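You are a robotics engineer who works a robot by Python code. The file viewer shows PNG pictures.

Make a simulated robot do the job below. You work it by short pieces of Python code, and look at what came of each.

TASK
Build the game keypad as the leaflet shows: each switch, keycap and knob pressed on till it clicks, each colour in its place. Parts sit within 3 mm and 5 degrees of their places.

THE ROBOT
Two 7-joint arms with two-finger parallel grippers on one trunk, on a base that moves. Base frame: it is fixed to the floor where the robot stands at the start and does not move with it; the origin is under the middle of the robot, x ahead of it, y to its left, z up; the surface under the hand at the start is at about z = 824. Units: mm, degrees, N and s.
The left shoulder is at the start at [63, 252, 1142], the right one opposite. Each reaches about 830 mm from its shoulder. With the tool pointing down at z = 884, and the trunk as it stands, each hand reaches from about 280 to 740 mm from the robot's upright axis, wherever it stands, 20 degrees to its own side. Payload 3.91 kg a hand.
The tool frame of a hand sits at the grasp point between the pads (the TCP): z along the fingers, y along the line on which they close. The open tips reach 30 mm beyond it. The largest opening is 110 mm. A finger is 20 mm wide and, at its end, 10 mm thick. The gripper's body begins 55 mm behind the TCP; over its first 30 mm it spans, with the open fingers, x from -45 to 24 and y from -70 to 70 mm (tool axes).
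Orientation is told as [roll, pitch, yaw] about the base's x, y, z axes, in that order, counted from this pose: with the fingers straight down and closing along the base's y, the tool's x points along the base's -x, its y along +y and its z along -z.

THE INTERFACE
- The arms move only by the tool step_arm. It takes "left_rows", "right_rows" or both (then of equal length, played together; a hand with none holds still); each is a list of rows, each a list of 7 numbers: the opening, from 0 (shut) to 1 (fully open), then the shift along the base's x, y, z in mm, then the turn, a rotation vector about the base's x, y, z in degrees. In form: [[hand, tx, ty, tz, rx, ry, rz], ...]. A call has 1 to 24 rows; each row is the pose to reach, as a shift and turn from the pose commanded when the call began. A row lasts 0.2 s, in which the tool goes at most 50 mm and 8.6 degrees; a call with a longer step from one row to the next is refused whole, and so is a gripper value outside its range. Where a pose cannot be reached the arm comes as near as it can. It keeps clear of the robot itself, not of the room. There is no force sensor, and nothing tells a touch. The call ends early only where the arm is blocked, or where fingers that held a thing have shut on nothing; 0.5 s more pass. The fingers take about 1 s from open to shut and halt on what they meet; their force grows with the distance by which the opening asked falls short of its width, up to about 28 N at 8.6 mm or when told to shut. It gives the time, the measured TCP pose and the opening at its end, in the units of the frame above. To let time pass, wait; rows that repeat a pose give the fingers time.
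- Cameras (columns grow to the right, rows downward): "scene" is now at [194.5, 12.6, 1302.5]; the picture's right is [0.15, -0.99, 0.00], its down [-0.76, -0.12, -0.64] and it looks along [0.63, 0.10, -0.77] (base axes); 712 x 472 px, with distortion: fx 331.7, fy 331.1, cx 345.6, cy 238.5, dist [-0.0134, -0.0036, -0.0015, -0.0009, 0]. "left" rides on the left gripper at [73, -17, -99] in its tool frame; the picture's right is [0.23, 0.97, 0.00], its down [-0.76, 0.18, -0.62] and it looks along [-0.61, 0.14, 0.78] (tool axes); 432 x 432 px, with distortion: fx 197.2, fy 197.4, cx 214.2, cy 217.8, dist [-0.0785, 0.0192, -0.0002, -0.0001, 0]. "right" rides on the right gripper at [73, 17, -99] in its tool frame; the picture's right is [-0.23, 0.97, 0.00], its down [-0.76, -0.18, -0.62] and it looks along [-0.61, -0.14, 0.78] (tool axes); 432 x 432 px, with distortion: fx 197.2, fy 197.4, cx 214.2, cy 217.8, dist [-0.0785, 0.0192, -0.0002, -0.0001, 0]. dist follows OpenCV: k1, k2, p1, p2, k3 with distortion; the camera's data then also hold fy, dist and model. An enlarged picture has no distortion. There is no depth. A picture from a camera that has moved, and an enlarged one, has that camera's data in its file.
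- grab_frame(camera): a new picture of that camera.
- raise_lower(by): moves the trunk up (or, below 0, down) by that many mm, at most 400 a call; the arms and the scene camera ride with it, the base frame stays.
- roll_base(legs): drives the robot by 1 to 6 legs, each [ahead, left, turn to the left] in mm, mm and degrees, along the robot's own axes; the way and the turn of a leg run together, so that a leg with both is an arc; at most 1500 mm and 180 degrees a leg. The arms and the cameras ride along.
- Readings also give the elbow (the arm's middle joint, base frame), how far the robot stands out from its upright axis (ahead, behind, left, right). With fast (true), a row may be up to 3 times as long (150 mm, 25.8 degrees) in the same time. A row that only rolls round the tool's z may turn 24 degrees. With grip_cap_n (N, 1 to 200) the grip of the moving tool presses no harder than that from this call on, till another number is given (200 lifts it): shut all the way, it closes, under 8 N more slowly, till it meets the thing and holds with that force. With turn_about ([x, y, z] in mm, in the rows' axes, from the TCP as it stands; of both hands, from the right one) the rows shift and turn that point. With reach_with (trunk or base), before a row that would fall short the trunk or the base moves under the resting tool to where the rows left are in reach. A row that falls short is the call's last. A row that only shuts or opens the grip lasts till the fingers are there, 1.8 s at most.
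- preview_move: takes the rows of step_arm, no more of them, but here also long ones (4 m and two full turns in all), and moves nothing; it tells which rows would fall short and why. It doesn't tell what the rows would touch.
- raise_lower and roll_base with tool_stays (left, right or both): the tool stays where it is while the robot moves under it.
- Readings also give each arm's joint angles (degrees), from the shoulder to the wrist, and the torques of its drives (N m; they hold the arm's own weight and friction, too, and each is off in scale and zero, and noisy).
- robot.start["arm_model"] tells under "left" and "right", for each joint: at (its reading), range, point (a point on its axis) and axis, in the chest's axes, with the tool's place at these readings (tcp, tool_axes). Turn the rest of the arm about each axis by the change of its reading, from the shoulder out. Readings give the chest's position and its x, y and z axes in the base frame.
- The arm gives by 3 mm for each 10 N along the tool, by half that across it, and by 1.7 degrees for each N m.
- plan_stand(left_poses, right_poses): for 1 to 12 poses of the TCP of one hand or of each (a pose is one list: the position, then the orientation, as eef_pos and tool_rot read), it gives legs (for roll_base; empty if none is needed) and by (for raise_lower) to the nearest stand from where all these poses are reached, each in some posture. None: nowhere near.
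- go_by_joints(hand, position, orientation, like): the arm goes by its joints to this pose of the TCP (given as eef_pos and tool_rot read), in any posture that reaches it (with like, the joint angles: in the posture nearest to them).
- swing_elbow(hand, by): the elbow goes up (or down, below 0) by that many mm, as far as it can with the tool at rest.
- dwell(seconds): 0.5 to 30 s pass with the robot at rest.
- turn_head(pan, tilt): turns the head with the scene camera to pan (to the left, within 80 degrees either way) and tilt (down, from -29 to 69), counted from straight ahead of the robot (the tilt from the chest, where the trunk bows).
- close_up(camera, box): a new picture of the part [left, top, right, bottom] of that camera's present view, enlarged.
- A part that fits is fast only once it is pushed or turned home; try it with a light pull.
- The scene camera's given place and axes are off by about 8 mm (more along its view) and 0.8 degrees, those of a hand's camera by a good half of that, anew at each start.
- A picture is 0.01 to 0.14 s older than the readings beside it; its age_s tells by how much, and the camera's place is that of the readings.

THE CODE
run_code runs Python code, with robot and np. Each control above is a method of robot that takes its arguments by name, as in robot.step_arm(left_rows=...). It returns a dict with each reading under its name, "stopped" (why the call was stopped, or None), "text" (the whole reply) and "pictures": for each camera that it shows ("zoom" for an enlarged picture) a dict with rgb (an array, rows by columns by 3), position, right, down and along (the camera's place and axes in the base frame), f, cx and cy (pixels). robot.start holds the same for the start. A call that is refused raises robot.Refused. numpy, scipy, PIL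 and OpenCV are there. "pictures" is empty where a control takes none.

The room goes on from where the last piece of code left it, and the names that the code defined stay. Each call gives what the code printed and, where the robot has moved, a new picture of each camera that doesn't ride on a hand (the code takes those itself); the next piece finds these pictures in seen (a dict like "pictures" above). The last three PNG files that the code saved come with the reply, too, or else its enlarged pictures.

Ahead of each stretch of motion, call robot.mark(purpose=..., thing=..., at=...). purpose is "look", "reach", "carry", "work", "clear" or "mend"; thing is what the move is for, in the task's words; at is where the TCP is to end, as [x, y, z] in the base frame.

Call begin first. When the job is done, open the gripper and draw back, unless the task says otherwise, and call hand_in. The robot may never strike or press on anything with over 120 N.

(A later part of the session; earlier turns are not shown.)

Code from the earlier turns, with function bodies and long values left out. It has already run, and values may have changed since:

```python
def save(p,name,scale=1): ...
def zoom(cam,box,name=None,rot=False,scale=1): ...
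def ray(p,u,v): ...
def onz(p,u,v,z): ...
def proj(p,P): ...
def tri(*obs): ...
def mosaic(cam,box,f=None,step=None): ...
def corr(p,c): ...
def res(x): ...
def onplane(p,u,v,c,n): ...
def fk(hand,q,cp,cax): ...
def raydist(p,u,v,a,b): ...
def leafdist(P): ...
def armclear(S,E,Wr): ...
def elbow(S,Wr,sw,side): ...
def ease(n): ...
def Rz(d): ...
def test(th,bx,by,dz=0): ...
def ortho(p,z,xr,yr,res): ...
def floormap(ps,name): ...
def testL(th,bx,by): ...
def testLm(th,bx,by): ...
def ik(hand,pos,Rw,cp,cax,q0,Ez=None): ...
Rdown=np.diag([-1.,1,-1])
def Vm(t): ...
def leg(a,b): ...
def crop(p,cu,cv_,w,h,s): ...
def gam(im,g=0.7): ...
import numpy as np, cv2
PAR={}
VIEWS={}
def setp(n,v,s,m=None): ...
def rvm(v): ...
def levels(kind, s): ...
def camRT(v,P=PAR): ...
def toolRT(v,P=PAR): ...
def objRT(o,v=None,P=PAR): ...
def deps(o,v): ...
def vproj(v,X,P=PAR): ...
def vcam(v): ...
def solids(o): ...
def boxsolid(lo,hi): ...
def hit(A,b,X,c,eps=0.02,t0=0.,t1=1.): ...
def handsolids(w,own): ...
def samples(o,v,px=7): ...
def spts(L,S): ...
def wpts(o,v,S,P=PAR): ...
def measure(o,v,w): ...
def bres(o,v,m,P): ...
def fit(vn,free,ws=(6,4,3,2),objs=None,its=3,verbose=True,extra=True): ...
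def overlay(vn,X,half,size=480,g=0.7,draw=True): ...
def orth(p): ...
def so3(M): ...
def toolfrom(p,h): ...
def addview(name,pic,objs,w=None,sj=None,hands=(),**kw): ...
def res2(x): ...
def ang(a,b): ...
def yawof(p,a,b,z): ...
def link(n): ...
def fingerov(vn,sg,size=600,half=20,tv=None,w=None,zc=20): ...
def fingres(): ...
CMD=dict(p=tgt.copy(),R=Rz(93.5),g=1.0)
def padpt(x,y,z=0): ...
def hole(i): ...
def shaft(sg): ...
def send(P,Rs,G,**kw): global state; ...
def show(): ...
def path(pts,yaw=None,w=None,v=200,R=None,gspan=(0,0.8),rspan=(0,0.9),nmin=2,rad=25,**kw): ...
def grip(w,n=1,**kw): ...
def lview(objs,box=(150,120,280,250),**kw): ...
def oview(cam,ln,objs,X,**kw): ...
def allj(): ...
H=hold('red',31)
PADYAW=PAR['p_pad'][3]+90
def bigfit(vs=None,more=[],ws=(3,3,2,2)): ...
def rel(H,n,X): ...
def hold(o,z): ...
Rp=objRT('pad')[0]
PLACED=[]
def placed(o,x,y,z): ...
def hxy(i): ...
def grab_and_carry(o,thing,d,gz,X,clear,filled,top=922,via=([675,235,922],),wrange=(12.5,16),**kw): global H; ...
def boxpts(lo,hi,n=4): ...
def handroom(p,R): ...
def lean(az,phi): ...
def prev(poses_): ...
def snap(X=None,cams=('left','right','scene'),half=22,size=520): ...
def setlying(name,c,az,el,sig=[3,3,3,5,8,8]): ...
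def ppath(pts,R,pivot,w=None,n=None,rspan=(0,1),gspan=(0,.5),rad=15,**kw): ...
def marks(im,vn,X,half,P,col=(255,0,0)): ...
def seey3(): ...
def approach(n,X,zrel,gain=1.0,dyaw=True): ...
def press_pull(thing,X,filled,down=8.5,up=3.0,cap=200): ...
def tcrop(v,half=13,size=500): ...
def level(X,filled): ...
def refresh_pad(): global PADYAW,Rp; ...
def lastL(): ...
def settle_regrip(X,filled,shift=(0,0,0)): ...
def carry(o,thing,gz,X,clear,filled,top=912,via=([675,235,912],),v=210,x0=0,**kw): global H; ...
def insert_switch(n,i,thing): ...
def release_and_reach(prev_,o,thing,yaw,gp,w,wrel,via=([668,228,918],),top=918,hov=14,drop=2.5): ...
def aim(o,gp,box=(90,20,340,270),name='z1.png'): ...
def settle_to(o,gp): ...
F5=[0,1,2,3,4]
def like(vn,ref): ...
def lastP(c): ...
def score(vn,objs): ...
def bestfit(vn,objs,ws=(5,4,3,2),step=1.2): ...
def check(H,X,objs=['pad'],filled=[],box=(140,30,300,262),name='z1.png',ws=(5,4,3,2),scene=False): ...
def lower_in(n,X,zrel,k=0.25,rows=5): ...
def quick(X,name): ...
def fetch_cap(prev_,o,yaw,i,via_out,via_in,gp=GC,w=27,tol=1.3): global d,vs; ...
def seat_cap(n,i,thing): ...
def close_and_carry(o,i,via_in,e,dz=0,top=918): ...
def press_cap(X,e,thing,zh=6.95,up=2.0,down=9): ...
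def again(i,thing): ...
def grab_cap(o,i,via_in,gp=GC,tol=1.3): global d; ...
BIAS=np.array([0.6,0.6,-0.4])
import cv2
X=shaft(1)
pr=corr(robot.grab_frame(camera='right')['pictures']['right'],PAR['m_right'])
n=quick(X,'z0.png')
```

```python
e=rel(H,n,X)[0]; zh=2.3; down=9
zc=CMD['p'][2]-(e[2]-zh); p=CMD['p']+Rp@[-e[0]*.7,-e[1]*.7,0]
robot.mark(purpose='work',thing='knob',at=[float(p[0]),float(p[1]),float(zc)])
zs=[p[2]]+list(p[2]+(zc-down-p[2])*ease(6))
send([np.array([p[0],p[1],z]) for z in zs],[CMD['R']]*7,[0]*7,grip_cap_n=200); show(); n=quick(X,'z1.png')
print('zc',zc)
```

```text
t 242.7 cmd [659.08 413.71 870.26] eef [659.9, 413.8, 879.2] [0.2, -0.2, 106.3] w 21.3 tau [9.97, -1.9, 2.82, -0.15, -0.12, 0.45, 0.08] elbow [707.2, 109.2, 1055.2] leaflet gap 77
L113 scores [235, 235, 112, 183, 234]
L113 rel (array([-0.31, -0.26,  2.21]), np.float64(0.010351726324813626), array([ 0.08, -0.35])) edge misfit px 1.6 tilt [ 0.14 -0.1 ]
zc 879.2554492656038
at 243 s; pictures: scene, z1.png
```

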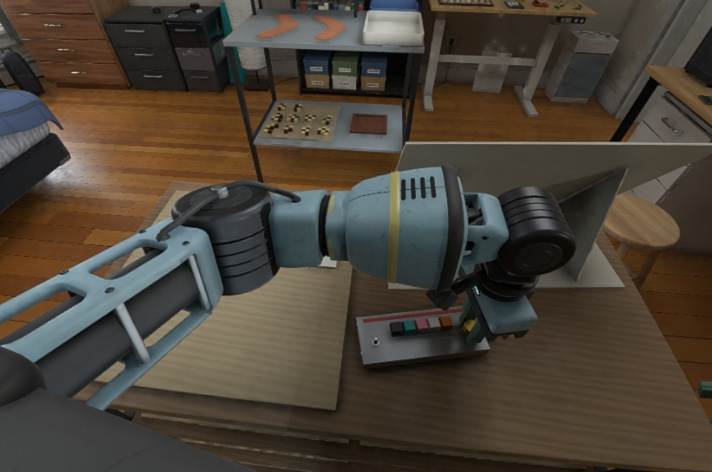

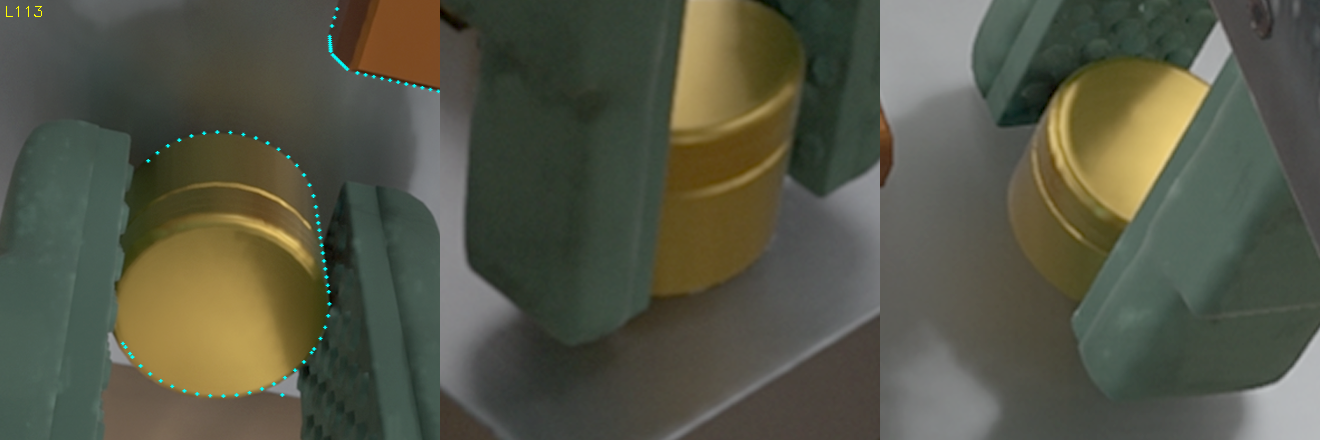

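```python
n=check(H,X,objs=['pad']+PLACED,filled=F5,name='z0.png')
before=snap(X+[0,0,5],('right',),45,600)
path([[p[0],p[1],zc+2.0]],nmin=4); n=quick(X,'z2.png')
after=snap(X+[0,0,5],('right',),45,600); save(np.hstack([before,after]),'z1.png')
```

```text
L114 scores [229, 230, 89, 181, 230]
R114 scores [96, 96, 96, 96, 96]
L114 n 386 med 0.57 jit [ 1.22 -0.65  0.24  0.07 -0.1  -0.09]
R114 n 148 med 0.38 jit [ 2.46  0.    1.84  0.06  0.11 -0.15]
in hand [  0.79   0.24  32.41   0.   179.99  -0.  ] rel (array([-0.42, -0.17,  2.18]), np.float64(0.03391461899248327), array([ 0.09, -0.29]))
t 243.9 cmd [659.08 413.71 881.26] eef [659.0, 414.3, 879.8] [0.1, -0.3, 106.4] w 21.3 tau [20.16, -2.72, 10.32, 1.78, 0.03, -0.03, 0.05] elbow [705.0, 107.7, 1060.2] leaflet gap 77
L115 scores [234, 233, 176, 180, 154]
L115 rel (array([-0.38, -0.23,  2.19]), np.float64(-0.04158138330876682), array([-0.  ,  0.17])) edge misfit px 1.4 tilt [-0.23 -0.16]
at 244 s; pictures: scene, z0.png, z2.png, z1.png
```

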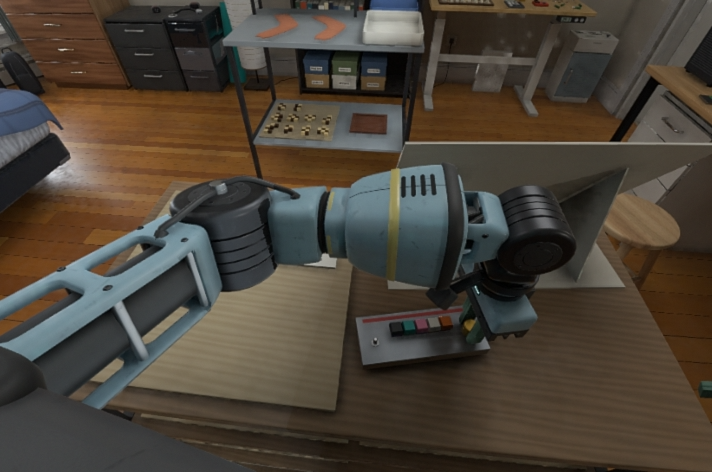

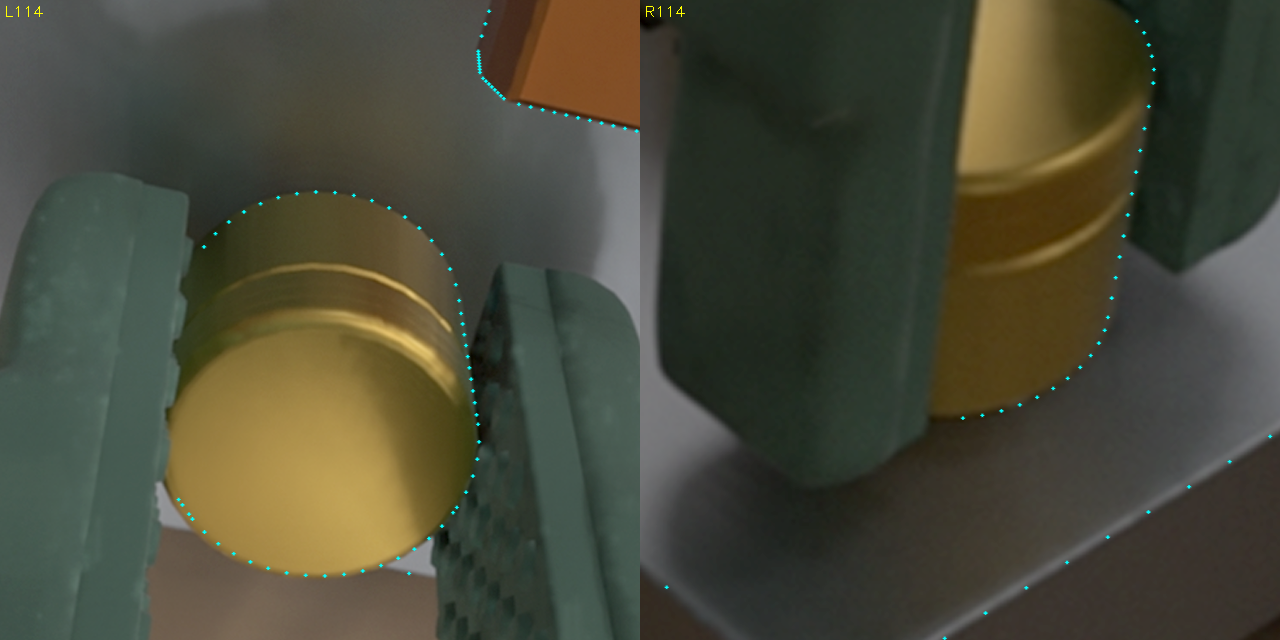

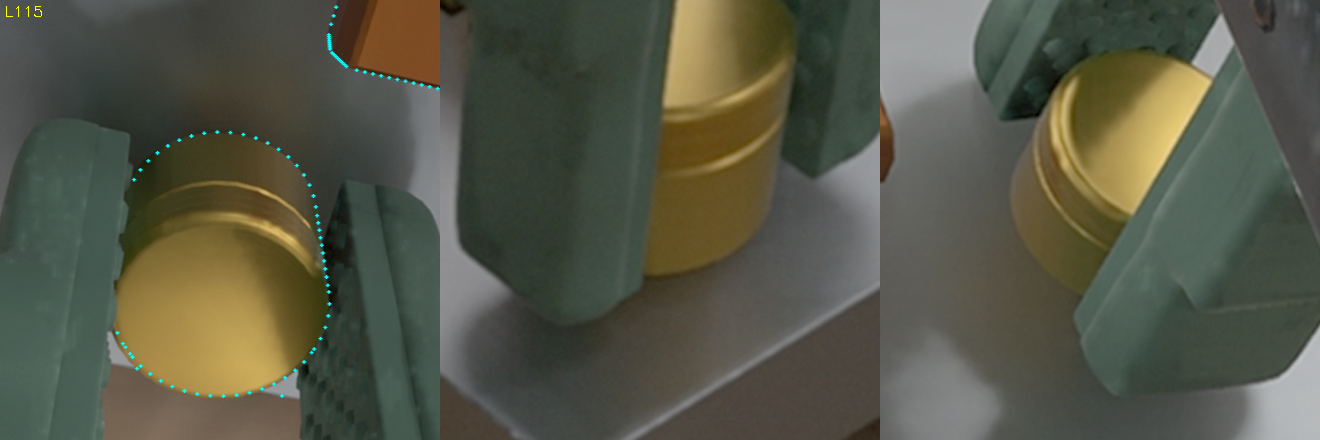

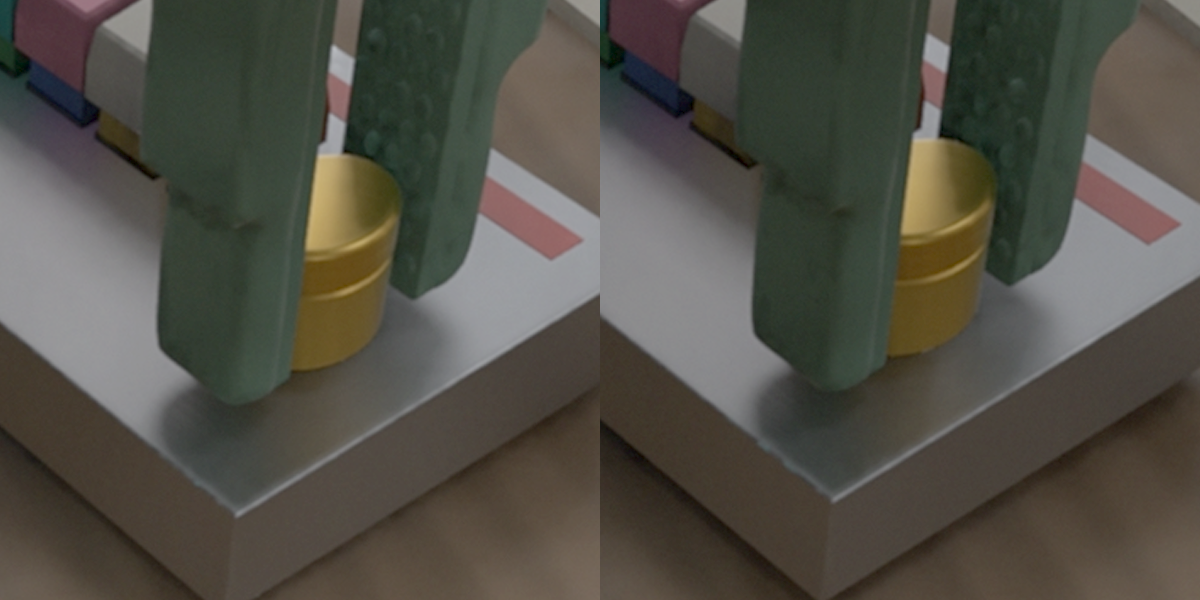

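```python
print(objRT('strip')[1],PAR['p_strip'],PAR['s_strip'])
k1=objRT('knob1')[1]
pts=[[660,414,922],[680,240,922],[590,165,920],[k1[0],k1[1],914],[k1[0],k1[1],867]]
for a,b in zip(pts,pts[1:]):
    print([round(float(handroom(np.array(a)*(1-t)+np.array(b)*t,Rz(PADYAW))[0])) for t in np.linspace(0,1,6)])
print(prev([(np.array(q,float),Rz(PADYAW)) for q in pts]))
save(np.hstack([overlay('P109s',k1+[0,0,9],24,440)]),'z0.png') if False else None
save(snap(k1+[0,0,9],('scene','right'),40,440),'z0.png')
```

```text
[559.63  39.61 837.64] [559.63  39.61 837.64   3.36   0.     0.  ] [ 14.95 149.93   4.  ]
[77, 75, 74, 72, 71, 73]
[73, 63, 59, 61, 63, 68]
[68, 64, 63, 65, 65, 64]
[64, 63, 64, 63, 64, 64]
every row is in reach
at 244 s; pictures: scene, z0.png
```

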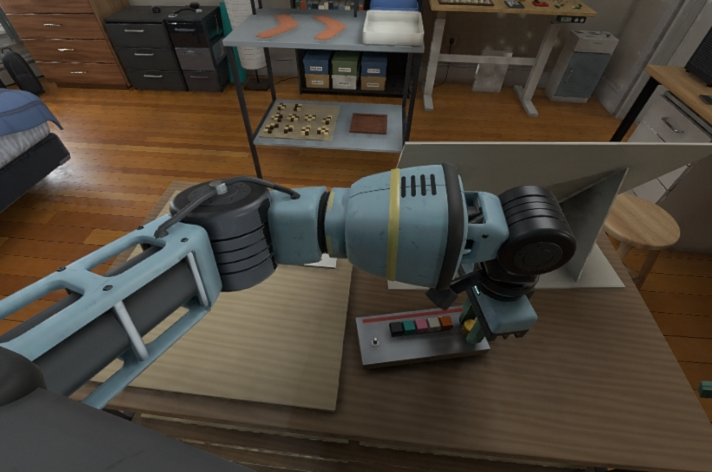

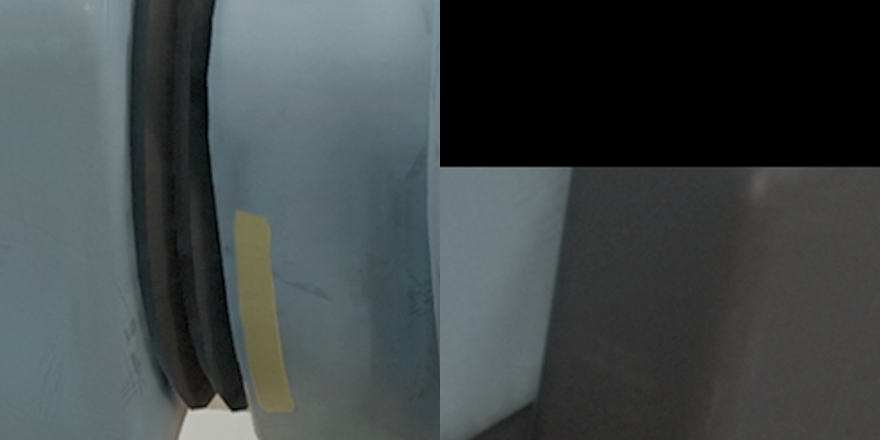

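```python
ps=corr(robot.grab_frame(camera='scene')['pictures']['scene'],PAR['m_scene']); uv=proj(ps,k1+[0,0,9])[0]; print(uv)
assert np.linalg.norm(uv-[326,235.5])<3
placed('knob2',PAR['s_pad'][9],PAR['s_pad'][10],2.2)
gp=np.array([0,0,34.5])
d=release_and_reach('knob','knob1','second knob',PADYAW,gp,32,32,via=([680,235,922],[590,162,920]),top=922,hov=0,drop=2.8)
e=(CMD['R']@Rdown).T@d+gp; print('in tool',e)
```

```text
[325.46 236.05]
t 244.6 cmd [659.08 413.71 878.46] eef [659.5, 414.1, 879.4] [0.1, -0.2, 105.9] w 31.9 tau [17.1, -2.77, 7.93, 1.7, 0.05, -0.12, 0.05] elbow [703.4, 107.8, 1059.3] leaflet gap 77
t 248.7 cmd [496.24 157.43 867.55] eef [497.0, 158.1, 868.6] [0.1, -0.2, 105.9] w 31.9 tau [19.8, 0.13, 8.61, 0.75, 0.11, -0.07, 0.12] elbow [708.0, -68.1, 1066.5] leaflet gap 78
L116 n 110 med 0.60 jit [-0.12  0.48 -0.17 -0.23  0.12  0.  ]
to go [-0.91 -1.21 -1.51] tool rot [  0.3    0.03 105.87] part yaw 0.0 bias [1.68 1.88 1.11]
in tool [ 0.91  1.21 36.01]
at 249 s; pictures: scene, z1.png
```

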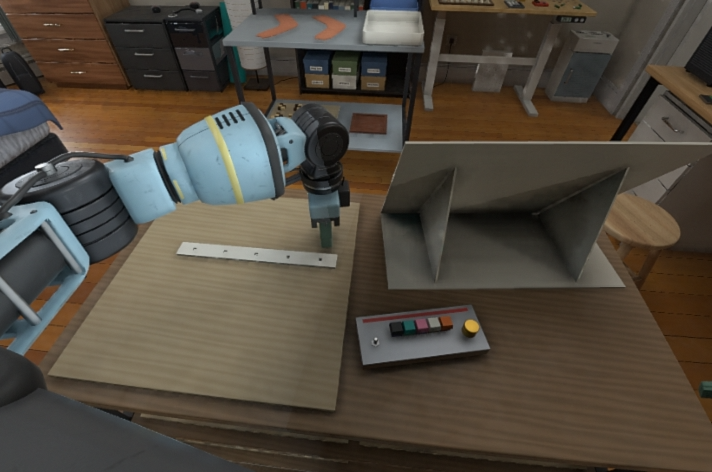

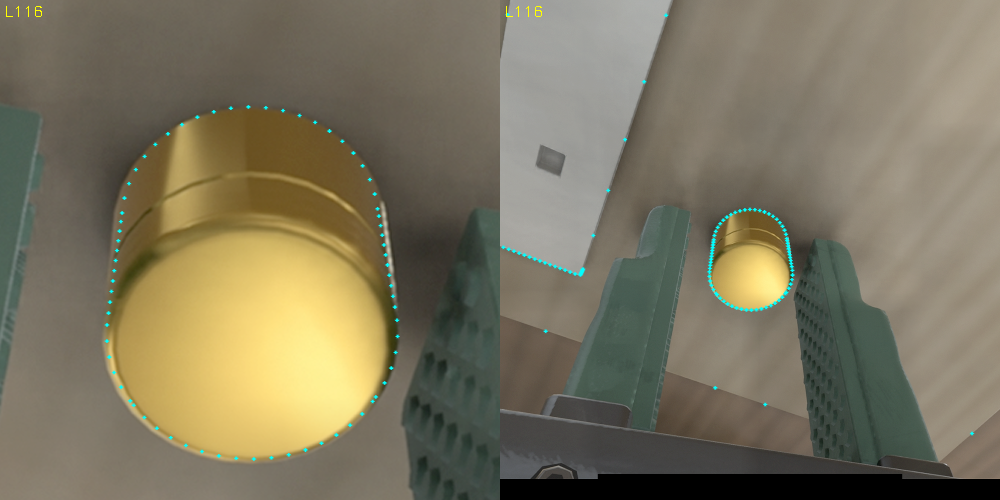

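```python
vs=refresh_pad()
fit(vs,['p_knob2_p'],objs=['knob2_p'],ws=(5,3,2),verbose=False); print('installed knob',PAR['p_knob2_p'])
save(np.vstack([np.hstack([overlay(v,Y+[0,0,9],h,400) for Y,h in ((shaft(1),20),(hole(2),60),(shaft(-1),16))]) for v in vs]),'z0.png')
gp=np.array([0,0,33.5])
Rt,tt=toolRT(VIEWS[lastL()]); b=0.6*(tt-CMD['p'])+0.4*BIAS; t=objRT('knob1')[1]-Rt@gp-b; print('shift',t-CMD['p'])
p0=CMD['p'].copy()
send([p0+(t-p0)*.5,t,t],[CMD['R']]*3,[32/110,28.5/110,0],grip_cap_n=7.5); show()
d=aim('knob1',gp); e=(CMD['R']@Rdown).T@d+gp; print('in tool',e)
```

```text
P117r n 459 med 0.40 jit [ 0.66 -0.21  1.39 -0.02 -0.11 -0.12]
P117s n 636 med 0.30 jit [-1.38 -2.2   0.9   0.13 -0.15 -0.05]
keypad moved [-0.1  -0.14  0.38  0.06  0.    0.  ]
installed knob [ 8.22 72.05  2.61  0.    0.    0.01]
shift [-0.48 -0.7  -1.91]
t 250.2 cmd [495.76 156.73 865.64] eef [497.5, 157.3, 867.0] [0.1, -0.2, 105.9] w 21.8 tau [19.42, 0.42, 8.63, 0.88, 0.06, -0.07, 0.15] elbow [708.9, -68.5, 1065.5] leaflet gap 79
L118 n 92 med 0.35 jit [ 0.97  0.11  0.68 -0.09  0.1   0.02]
to go [-0.17  0.35 -0.34] tool rot [  0.26  -0.08 105.9 ] part yaw 0.0 bias [1.41 0.95 0.85]
in tool [-0.38  0.06 33.84]
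at 250 s; pictures: scene, z0.png, z1.png
```

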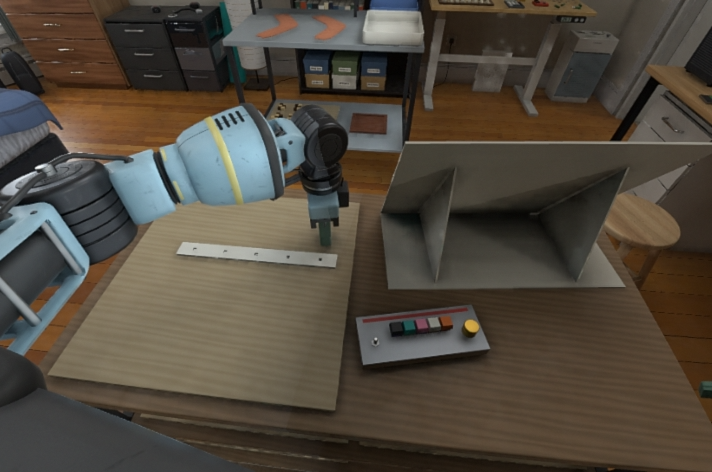

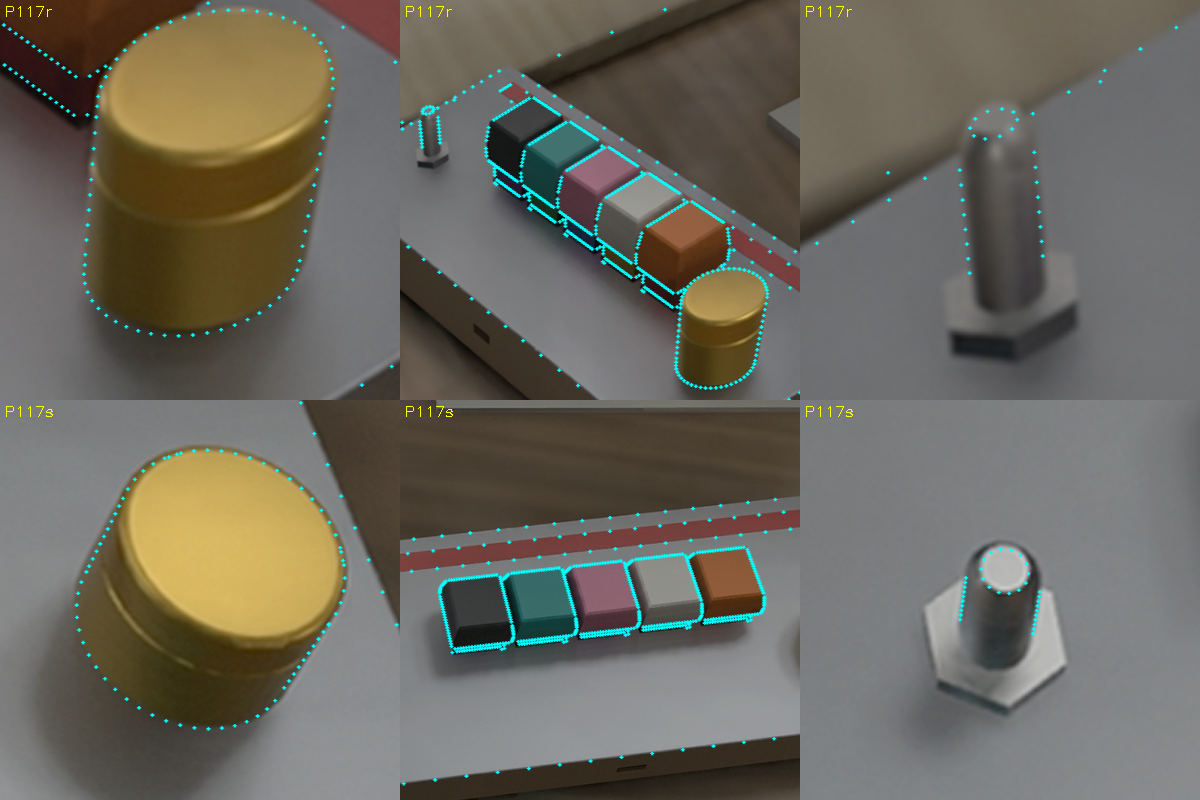

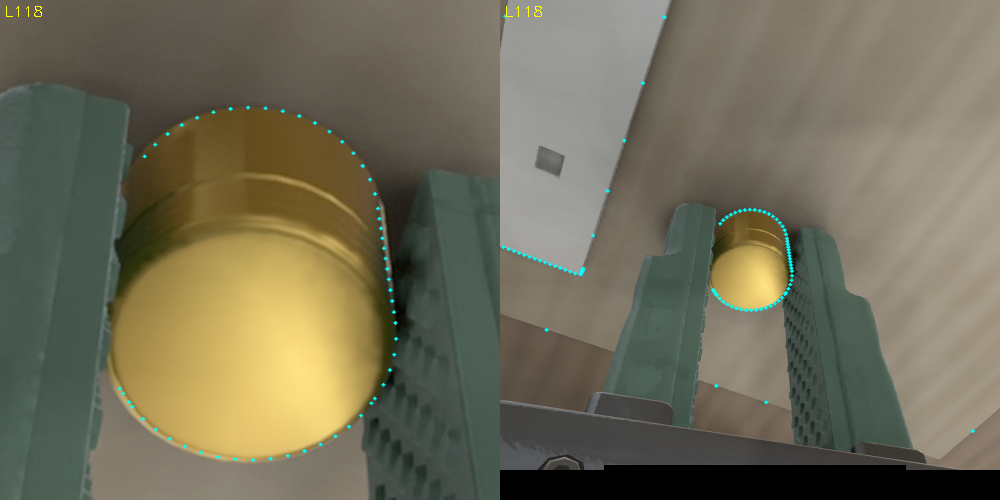

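```python
PAR['p_knob2_p'][2]=2.2
X=shaft(-1)
n=carry('knob1','second knob',33.8,X,18.5,F5,top=922,via=([595,162,922],),x0=-0.3,v=210)
```

```text
t 253.0 cmd [699.94 274.16 896.03] eef [701.2, 274.7, 896.1] [0.1, -0.1, 105.9] w 21.8 tau [15.65, 0.27, 8.89, 1.11, 0.07, -0.05, 0.02] elbow [703.1, -31.5, 1052.1] leaflet gap 110
L119 scores [190, 190, 190, 190, 188]
R119 scores [296, 296, 296, 296, 296]
L119 n 276 med 0.29 jit [ 0.48 -0.91  0.59 -0.09 -0.04  0.06]
R119 n 436 med 0.48 jit [ 0.94 -0.57 -0.39 -0.14  0.05 -0.12]
in hand [ -0.33   0.26  33.59   0.   179.99   0.  ] rel (array([-0.05, -0.95, 19.67]), np.float64(-0.3937182743783154), array([ 0.16, -0.02]))
bias [ 1.05 -0.22  0.85]
at 253 s; pictures: scene, z1.png
```

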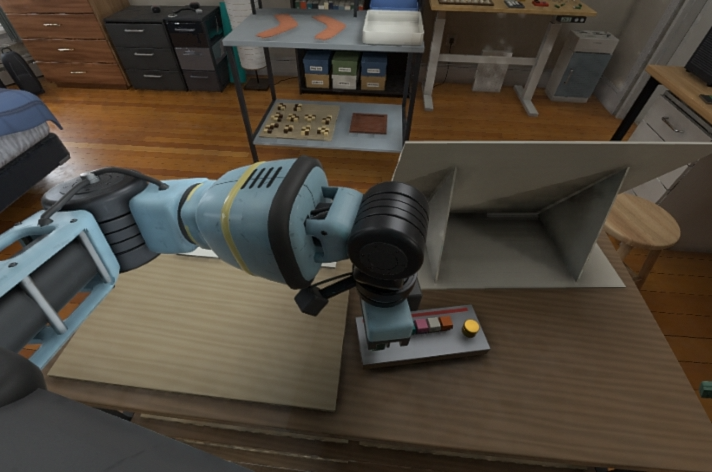

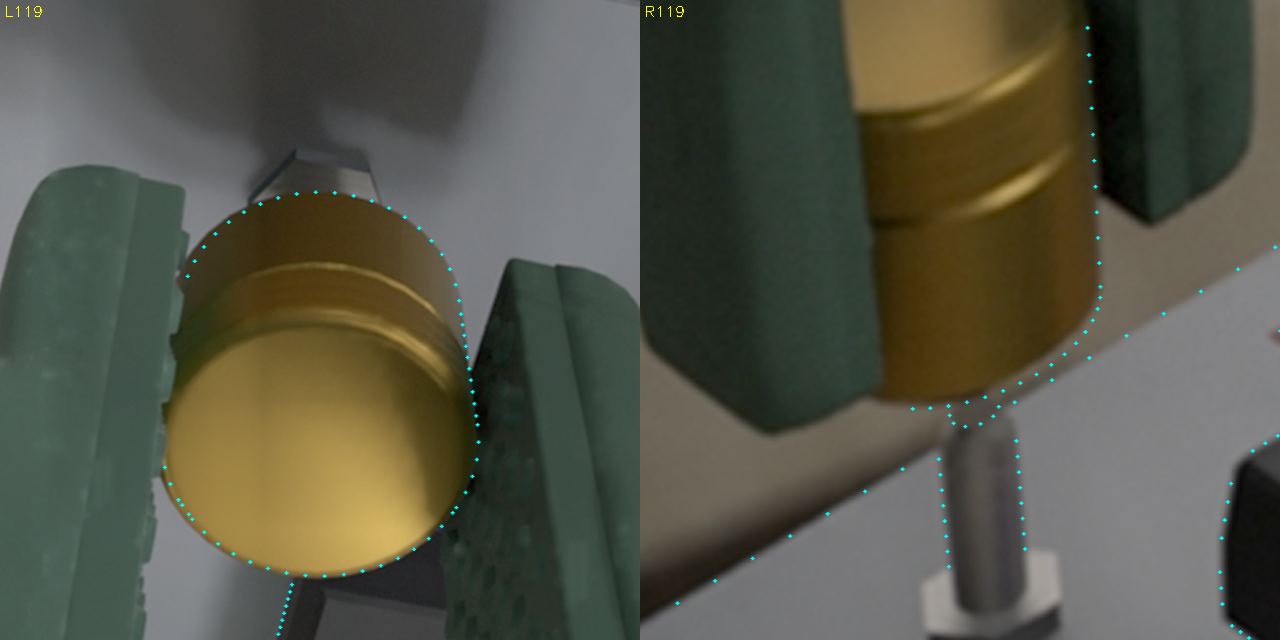

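```python
lower_in(n,X,7.5,k=0.4,rows=7)
n=quick(X,'z0.png')
```

```text
shift [ -0.     0.37 -11.66]
t 254.6 cmd [699.94 274.54 884.37] eef [701.4, 274.8, 884.2] [0.1, -0.2, 105.9] w 21.8 tau [15.32, -1.07, 8.17, 1.37, 0.15, -0.03, 0.07] elbow [704.1, -34.6, 1047.8] leaflet gap 110
L120 scores [145, 145, 145, 145, 144]
L120 rel (array([-0.12, -0.03,  7.13]), np.float64(-0.3072382580328821), array([0.32, 0.04])) edge misfit px 1.9 tilt [-0.19  0.15]
at 255 s; pictures: scene, z0.png
```

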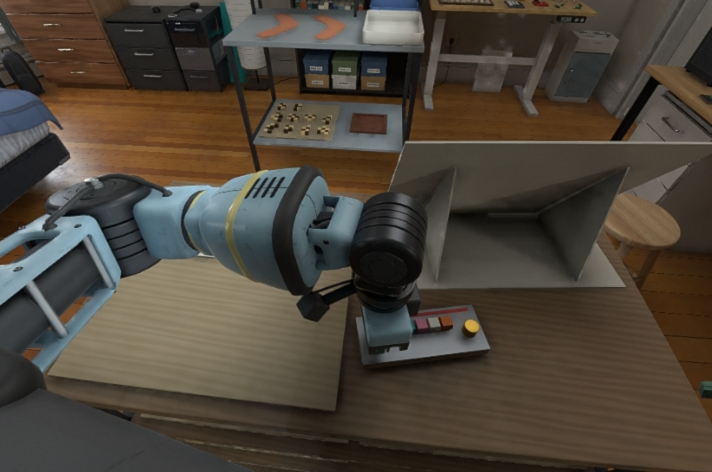

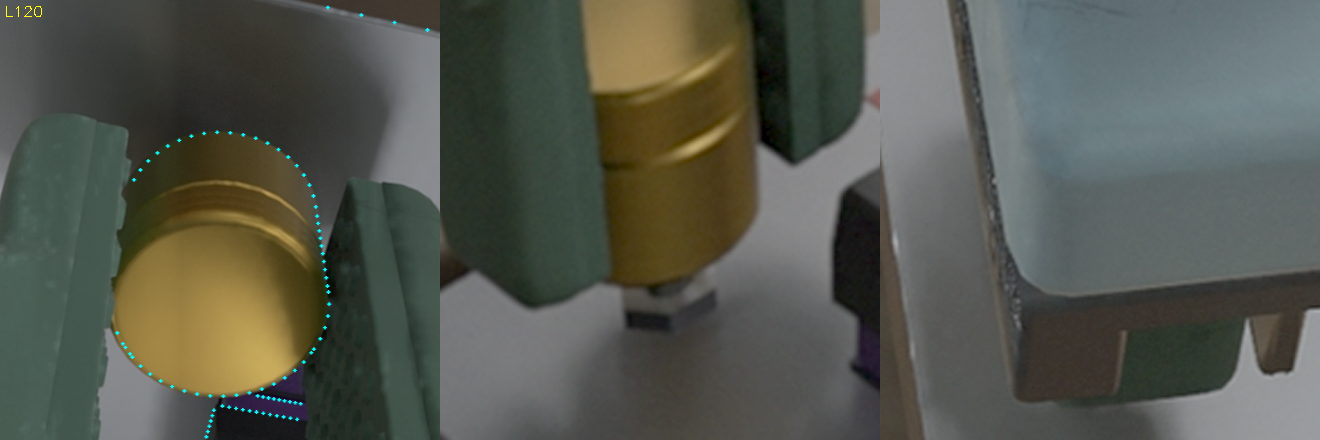

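```python
e=rel(H,n,X)[0]; zh=2.2; down=9
zc=CMD['p'][2]-(e[2]-zh); p=CMD['p']+Rp@[-e[0]*.7,-e[1]*.7,0]
robot.mark(purpose='work',thing='second knob',at=[float(p[0]),float(p[1]),float(zc)])
zs=[p[2]]+list(p[2]+(zc-down-p[2])*ease(6))
send([np.array([p[0],p[1],z]) for z in zs],[CMD['R']]*7,[0]*7,grip_cap_n=200); show(); n=quick(X,'z0.png')
assert rel(H,n,X)[0][2]<zh+0.6
before=snap(X+[0,0,5],('right',),45,600)
path([[p[0],p[1],zc+2.0]],nmin=4); n=quick(X,'z2.png')
after=snap(X+[0,0,5],('right',),45,600); save(np.hstack([before,after]),'z1.png')
```

```text
t 256.2 cmd [700.01 274.58 870.45] eef [701.1, 275.3, 878.4] [0.3, -0.3, 106.1] w 21.4 tau [9.93, 0.09, 3.5, -0.22, -0.13, 0.53, 0.06] elbow [705.8, -33.5, 1042.4] leaflet gap 113
L121 scores [152, 152, 152, 152, 152]
L121 rel (array([-0.49,  0.12,  1.63]), np.float64(-0.08773660086387736), array([ 0.42, -0.18])) edge misfit px 2.2 tilt [-0.28  0.03]
t 257.3 cmd [700.01 274.58 881.45] eef [700.1, 275.5, 879.8] [0.2, -0.1, 106.3] w 21.3 tau [17.59, -1.7, 10.25, 1.79, 0.28, -0.23, 0.04] elbow [706.6, -32.4, 1045.1] leaflet gap 111
L122 scores [152, 151, 152, 152, 110]
L122 rel (array([-0.47,  0.16,  1.46]), np.float64(-0.12742353279661245), array([ 0.32, -0.31])) edge misfit px 2.4 tilt [0.26 0.17]
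at 257 s; pictures: scene, z0.png, z2.png, z1.png
```

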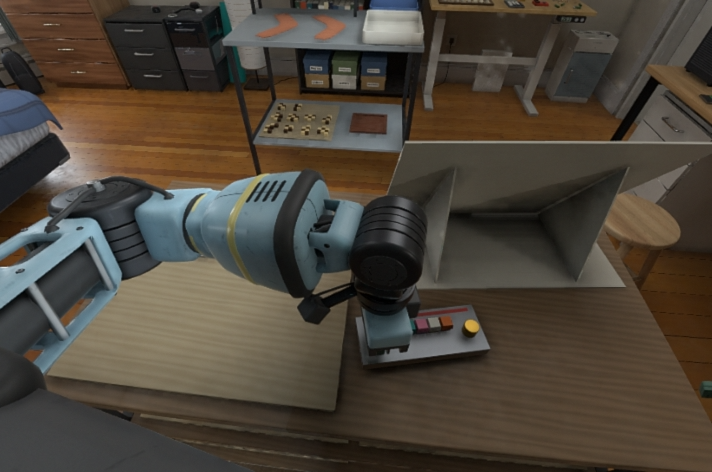

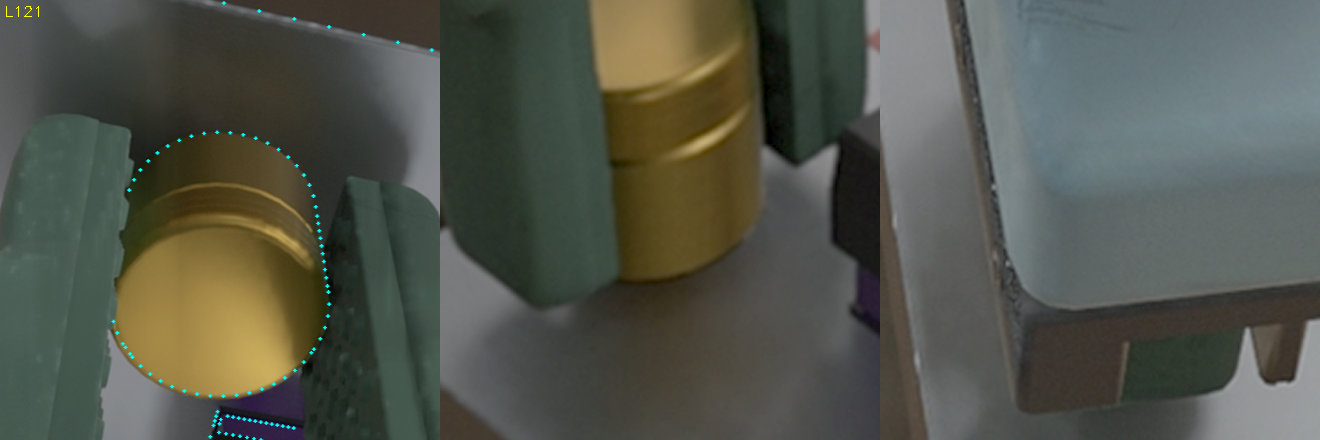

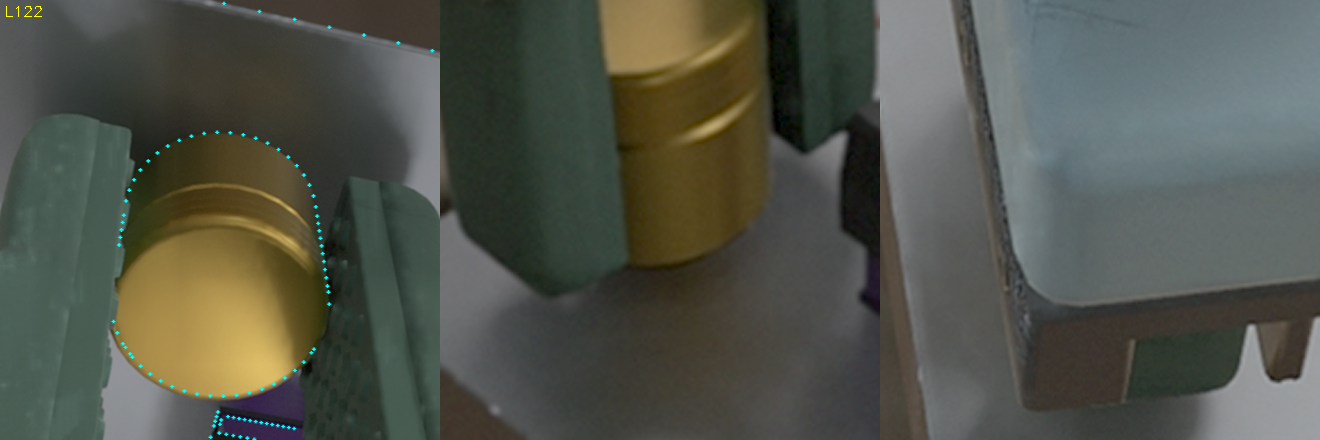

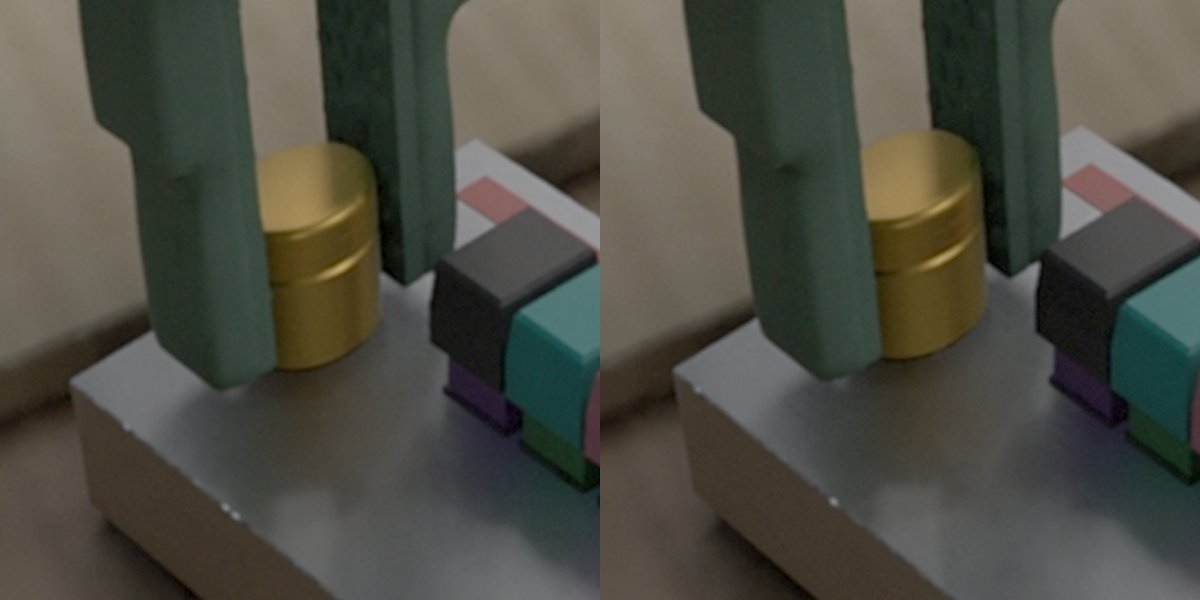

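```python
placed('knob1',PAR['s_pad'][9],-PAR['s_pad'][10],2.2)
p=CMD['p'].copy(); end=np.array([740,130,975.])
print(prev([(np.array([p[0],p[1],945.]),CMD['R']),(end,CMD['R'])]))
robot.mark(purpose='clear',thing='second knob',at=end.tolist())
send([p-[0,0,3],p-[0,0,3]],[CMD['R']]*2,[0,33/110]); show()
path([[p[0],p[1],945],end],w=60,gspan=(0.4,0.9),rad=35,v=200)
vs=refresh_pad()
```

```text
every row is in reach
t 258.3 cmd [700.01 274.58 878.45] eef [700.6, 275.8, 879.6] [0.2, -0.2, 106.2] w 32.9 tau [15.4, -0.91, 8.35, 1.35, 0.02, 0.04, 0.09] elbow [705.0, -30.0, 1045.0] leaflet gap 111
t 260.7 cmd [740. 130. 975.] eef [740.3, 129.5, 976.2] [0.1, -0.2, 106.2] w 59.9 tau [12.02, 1.08, 7.41, -0.48, -0.02, -0.02, 0.11] elbow [757.5, -173.3, 1102.1] leaflet gap 213
P123r n 471 med 0.49 jit [ 1.33 -0.83 -0.06 -0.05 -0.06  0.01]
P123s n 644 med 0.34 jit [-1.87 -0.81  0.68  0.08 -0.16  0.11]
keypad moved [-0.48  0.19 -0.05  0.2   0.    0.  ]
at 261 s; pictures: scene, 2404_zoom.png, 2405_zoom.png, 2406_zoom.png
```

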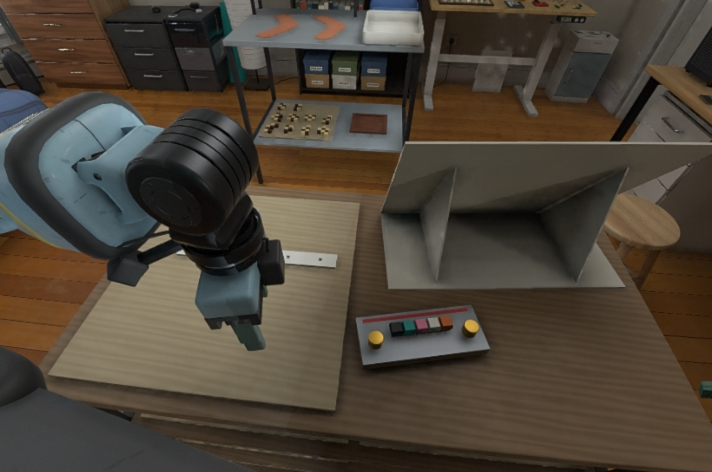

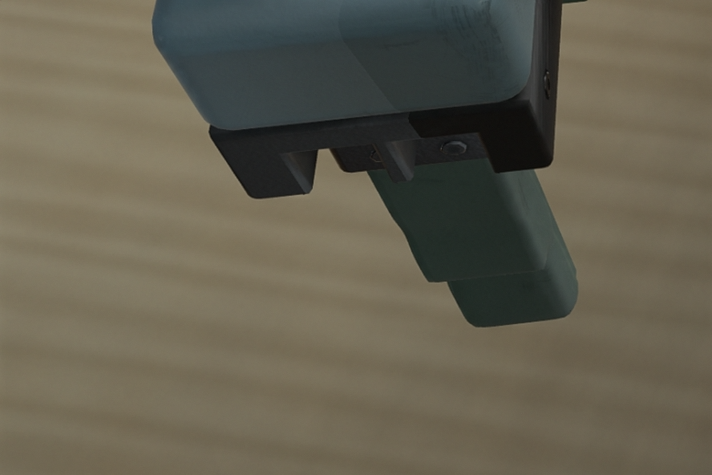

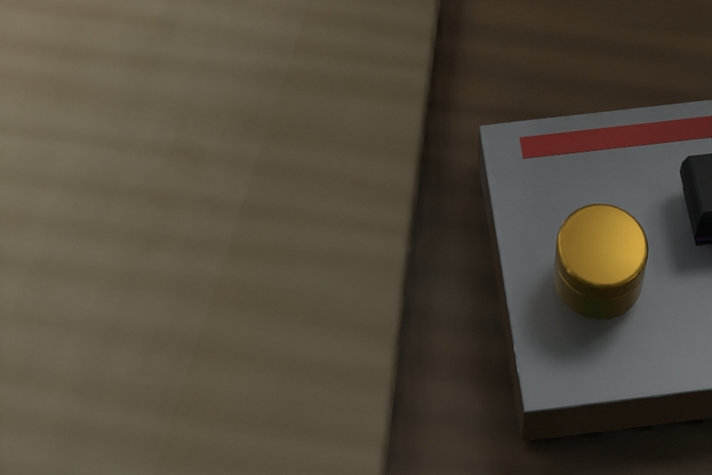

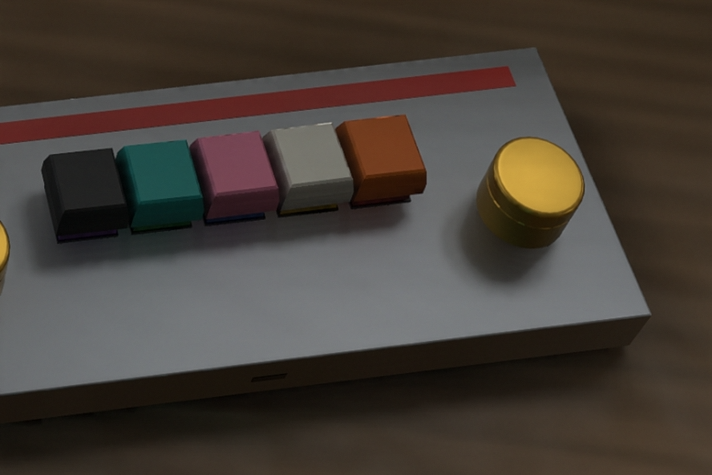

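```python
fit(vs,['p_'+o for o in PLACED],objs=PLACED,ws=(4,3,2),verbose=False)
tg=[hxy(i) for i in range(5)]+[(PAR['s_pad'][9],PAR['s_pad'][10]),(PAR['s_pad'][9],-PAR['s_pad'][10])]
for o in PLACED:
    q=PAR['p_'+o]; k=int(np.argmin([np.linalg.norm(q[:2]-np.array(t)) for t in tg])); print('%-10s place %d off'%(o,k),q[:2]-np.array(tg[k]),'z %.2f yaw %.2f'%(q[2],q[3]))
a=mosaic('right',[205,35,315,118])['rgb']; save(gam(a,0.65),'z0.png')
b=mosaic('scene',[345,295,500,375])['rgb']; save(gam(b[::-1,::-1].copy(),0.65),'z1.png')
import glob,os
fs=sorted(glob.glob('*.png'),key=os.path.getmtime); print(os.getcwd(),len(fs),fs[:30])
st=robot.start['pictures']['scene']['rgb']; save(cv2.resize(gam(st,0.7),None,fx=2,fy=2,interpolation=cv2.INTER_CUBIC),'z2.png')
```

```text
red_p      place 0 off [-0.16 -0.08] z -0.04 yaw 0.18
yellow_p   place 1 off [-0.08 -0.09] z -0.00 yaw 0.10
blue_p     place 2 off [-0.1  -0.07] z 0.04 yaw -0.03
green_p    place 3 off [-0.06 -0.1 ] z 0.12 yaw -0.05
purple_p   place 4 off [-0.11  0.06] z 0.03 yaw 0.06
orange_p   place 0 off [0.02 0.08] z 6.96 yaw -0.22
white_p    place 1 off [0.02 0.03] z 6.96 yaw 1.13
pink_p     place 2 off [ 0.05 -0.03] z 6.97 yaw 0.74
teal_p     place 3 off [ 0.06 -0.04] z 6.98 yaw -0.40
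black_p    place 4 off [-0.07 -0.13] z 6.71 yaw -0.56
knob2_p    place 5 off [0.13 0.22] z 2.34 yaw 0.00
knob1_p    place 6 off [0.2  0.06] z 2.02 yaw 0.00
/workdir/runs/start0 6 ['l.png', 'r.png', 'z3.png', 'z2.png', 'z0.png', 'z1.png']
at 261 s; pictures: z0.png, z1.png, z2.png
```

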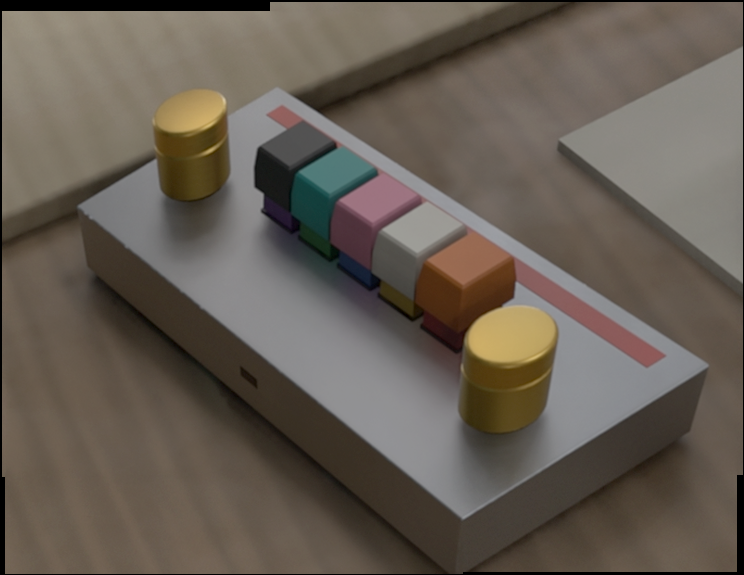

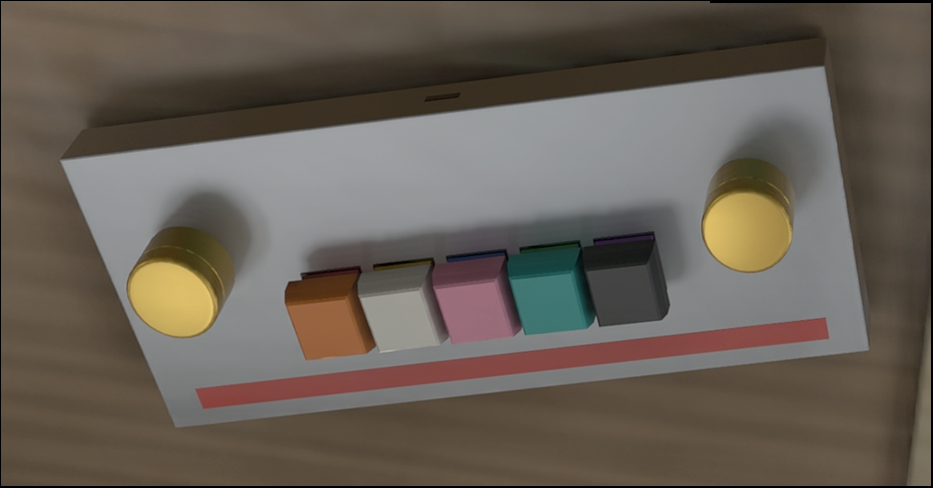

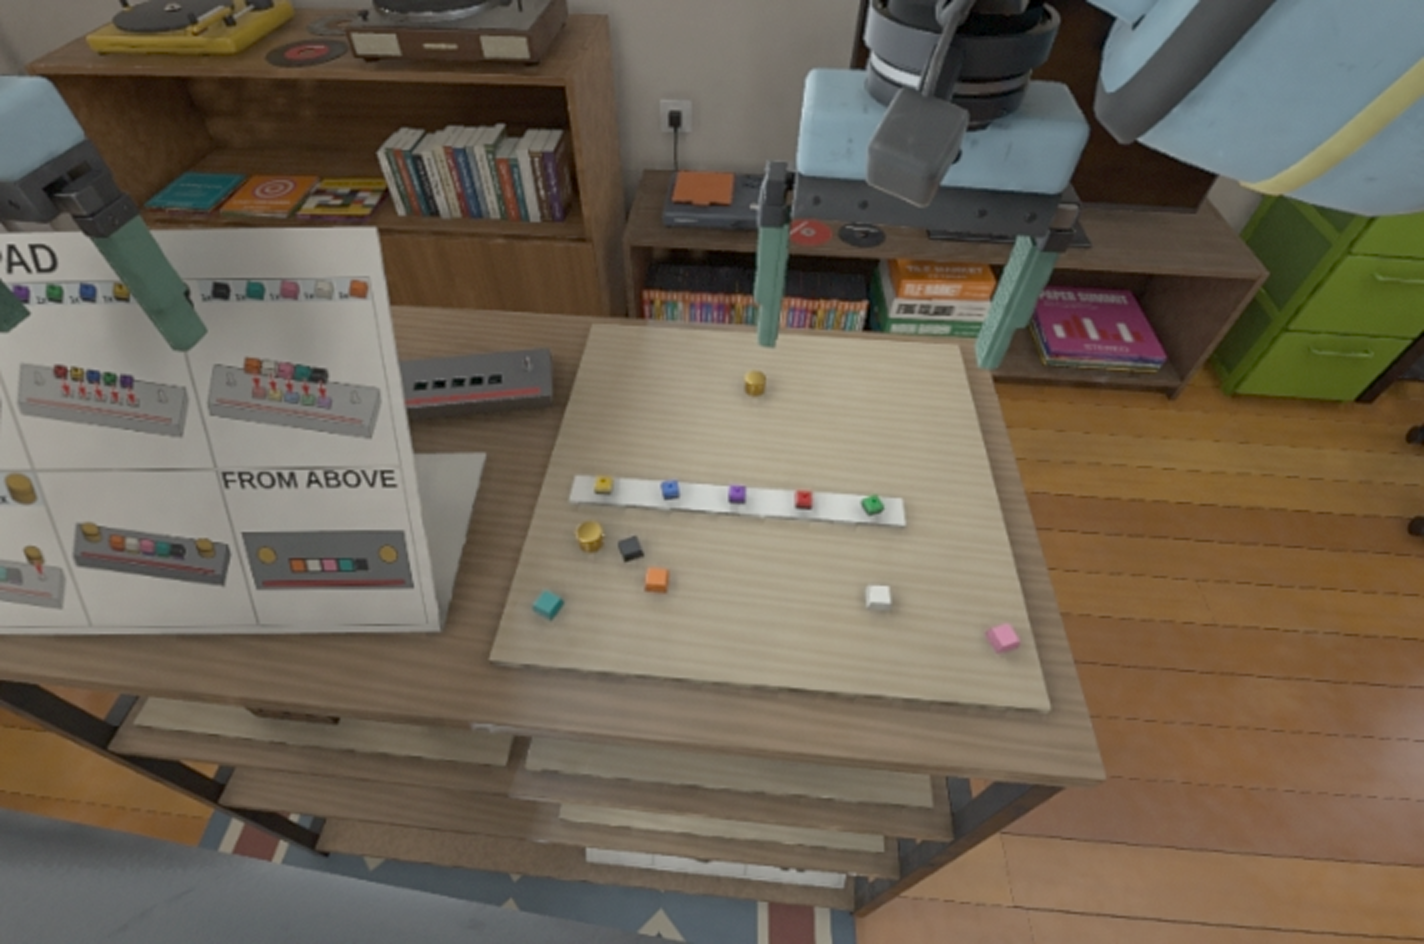

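Request:
hand_in()

```text
Handed in.
```

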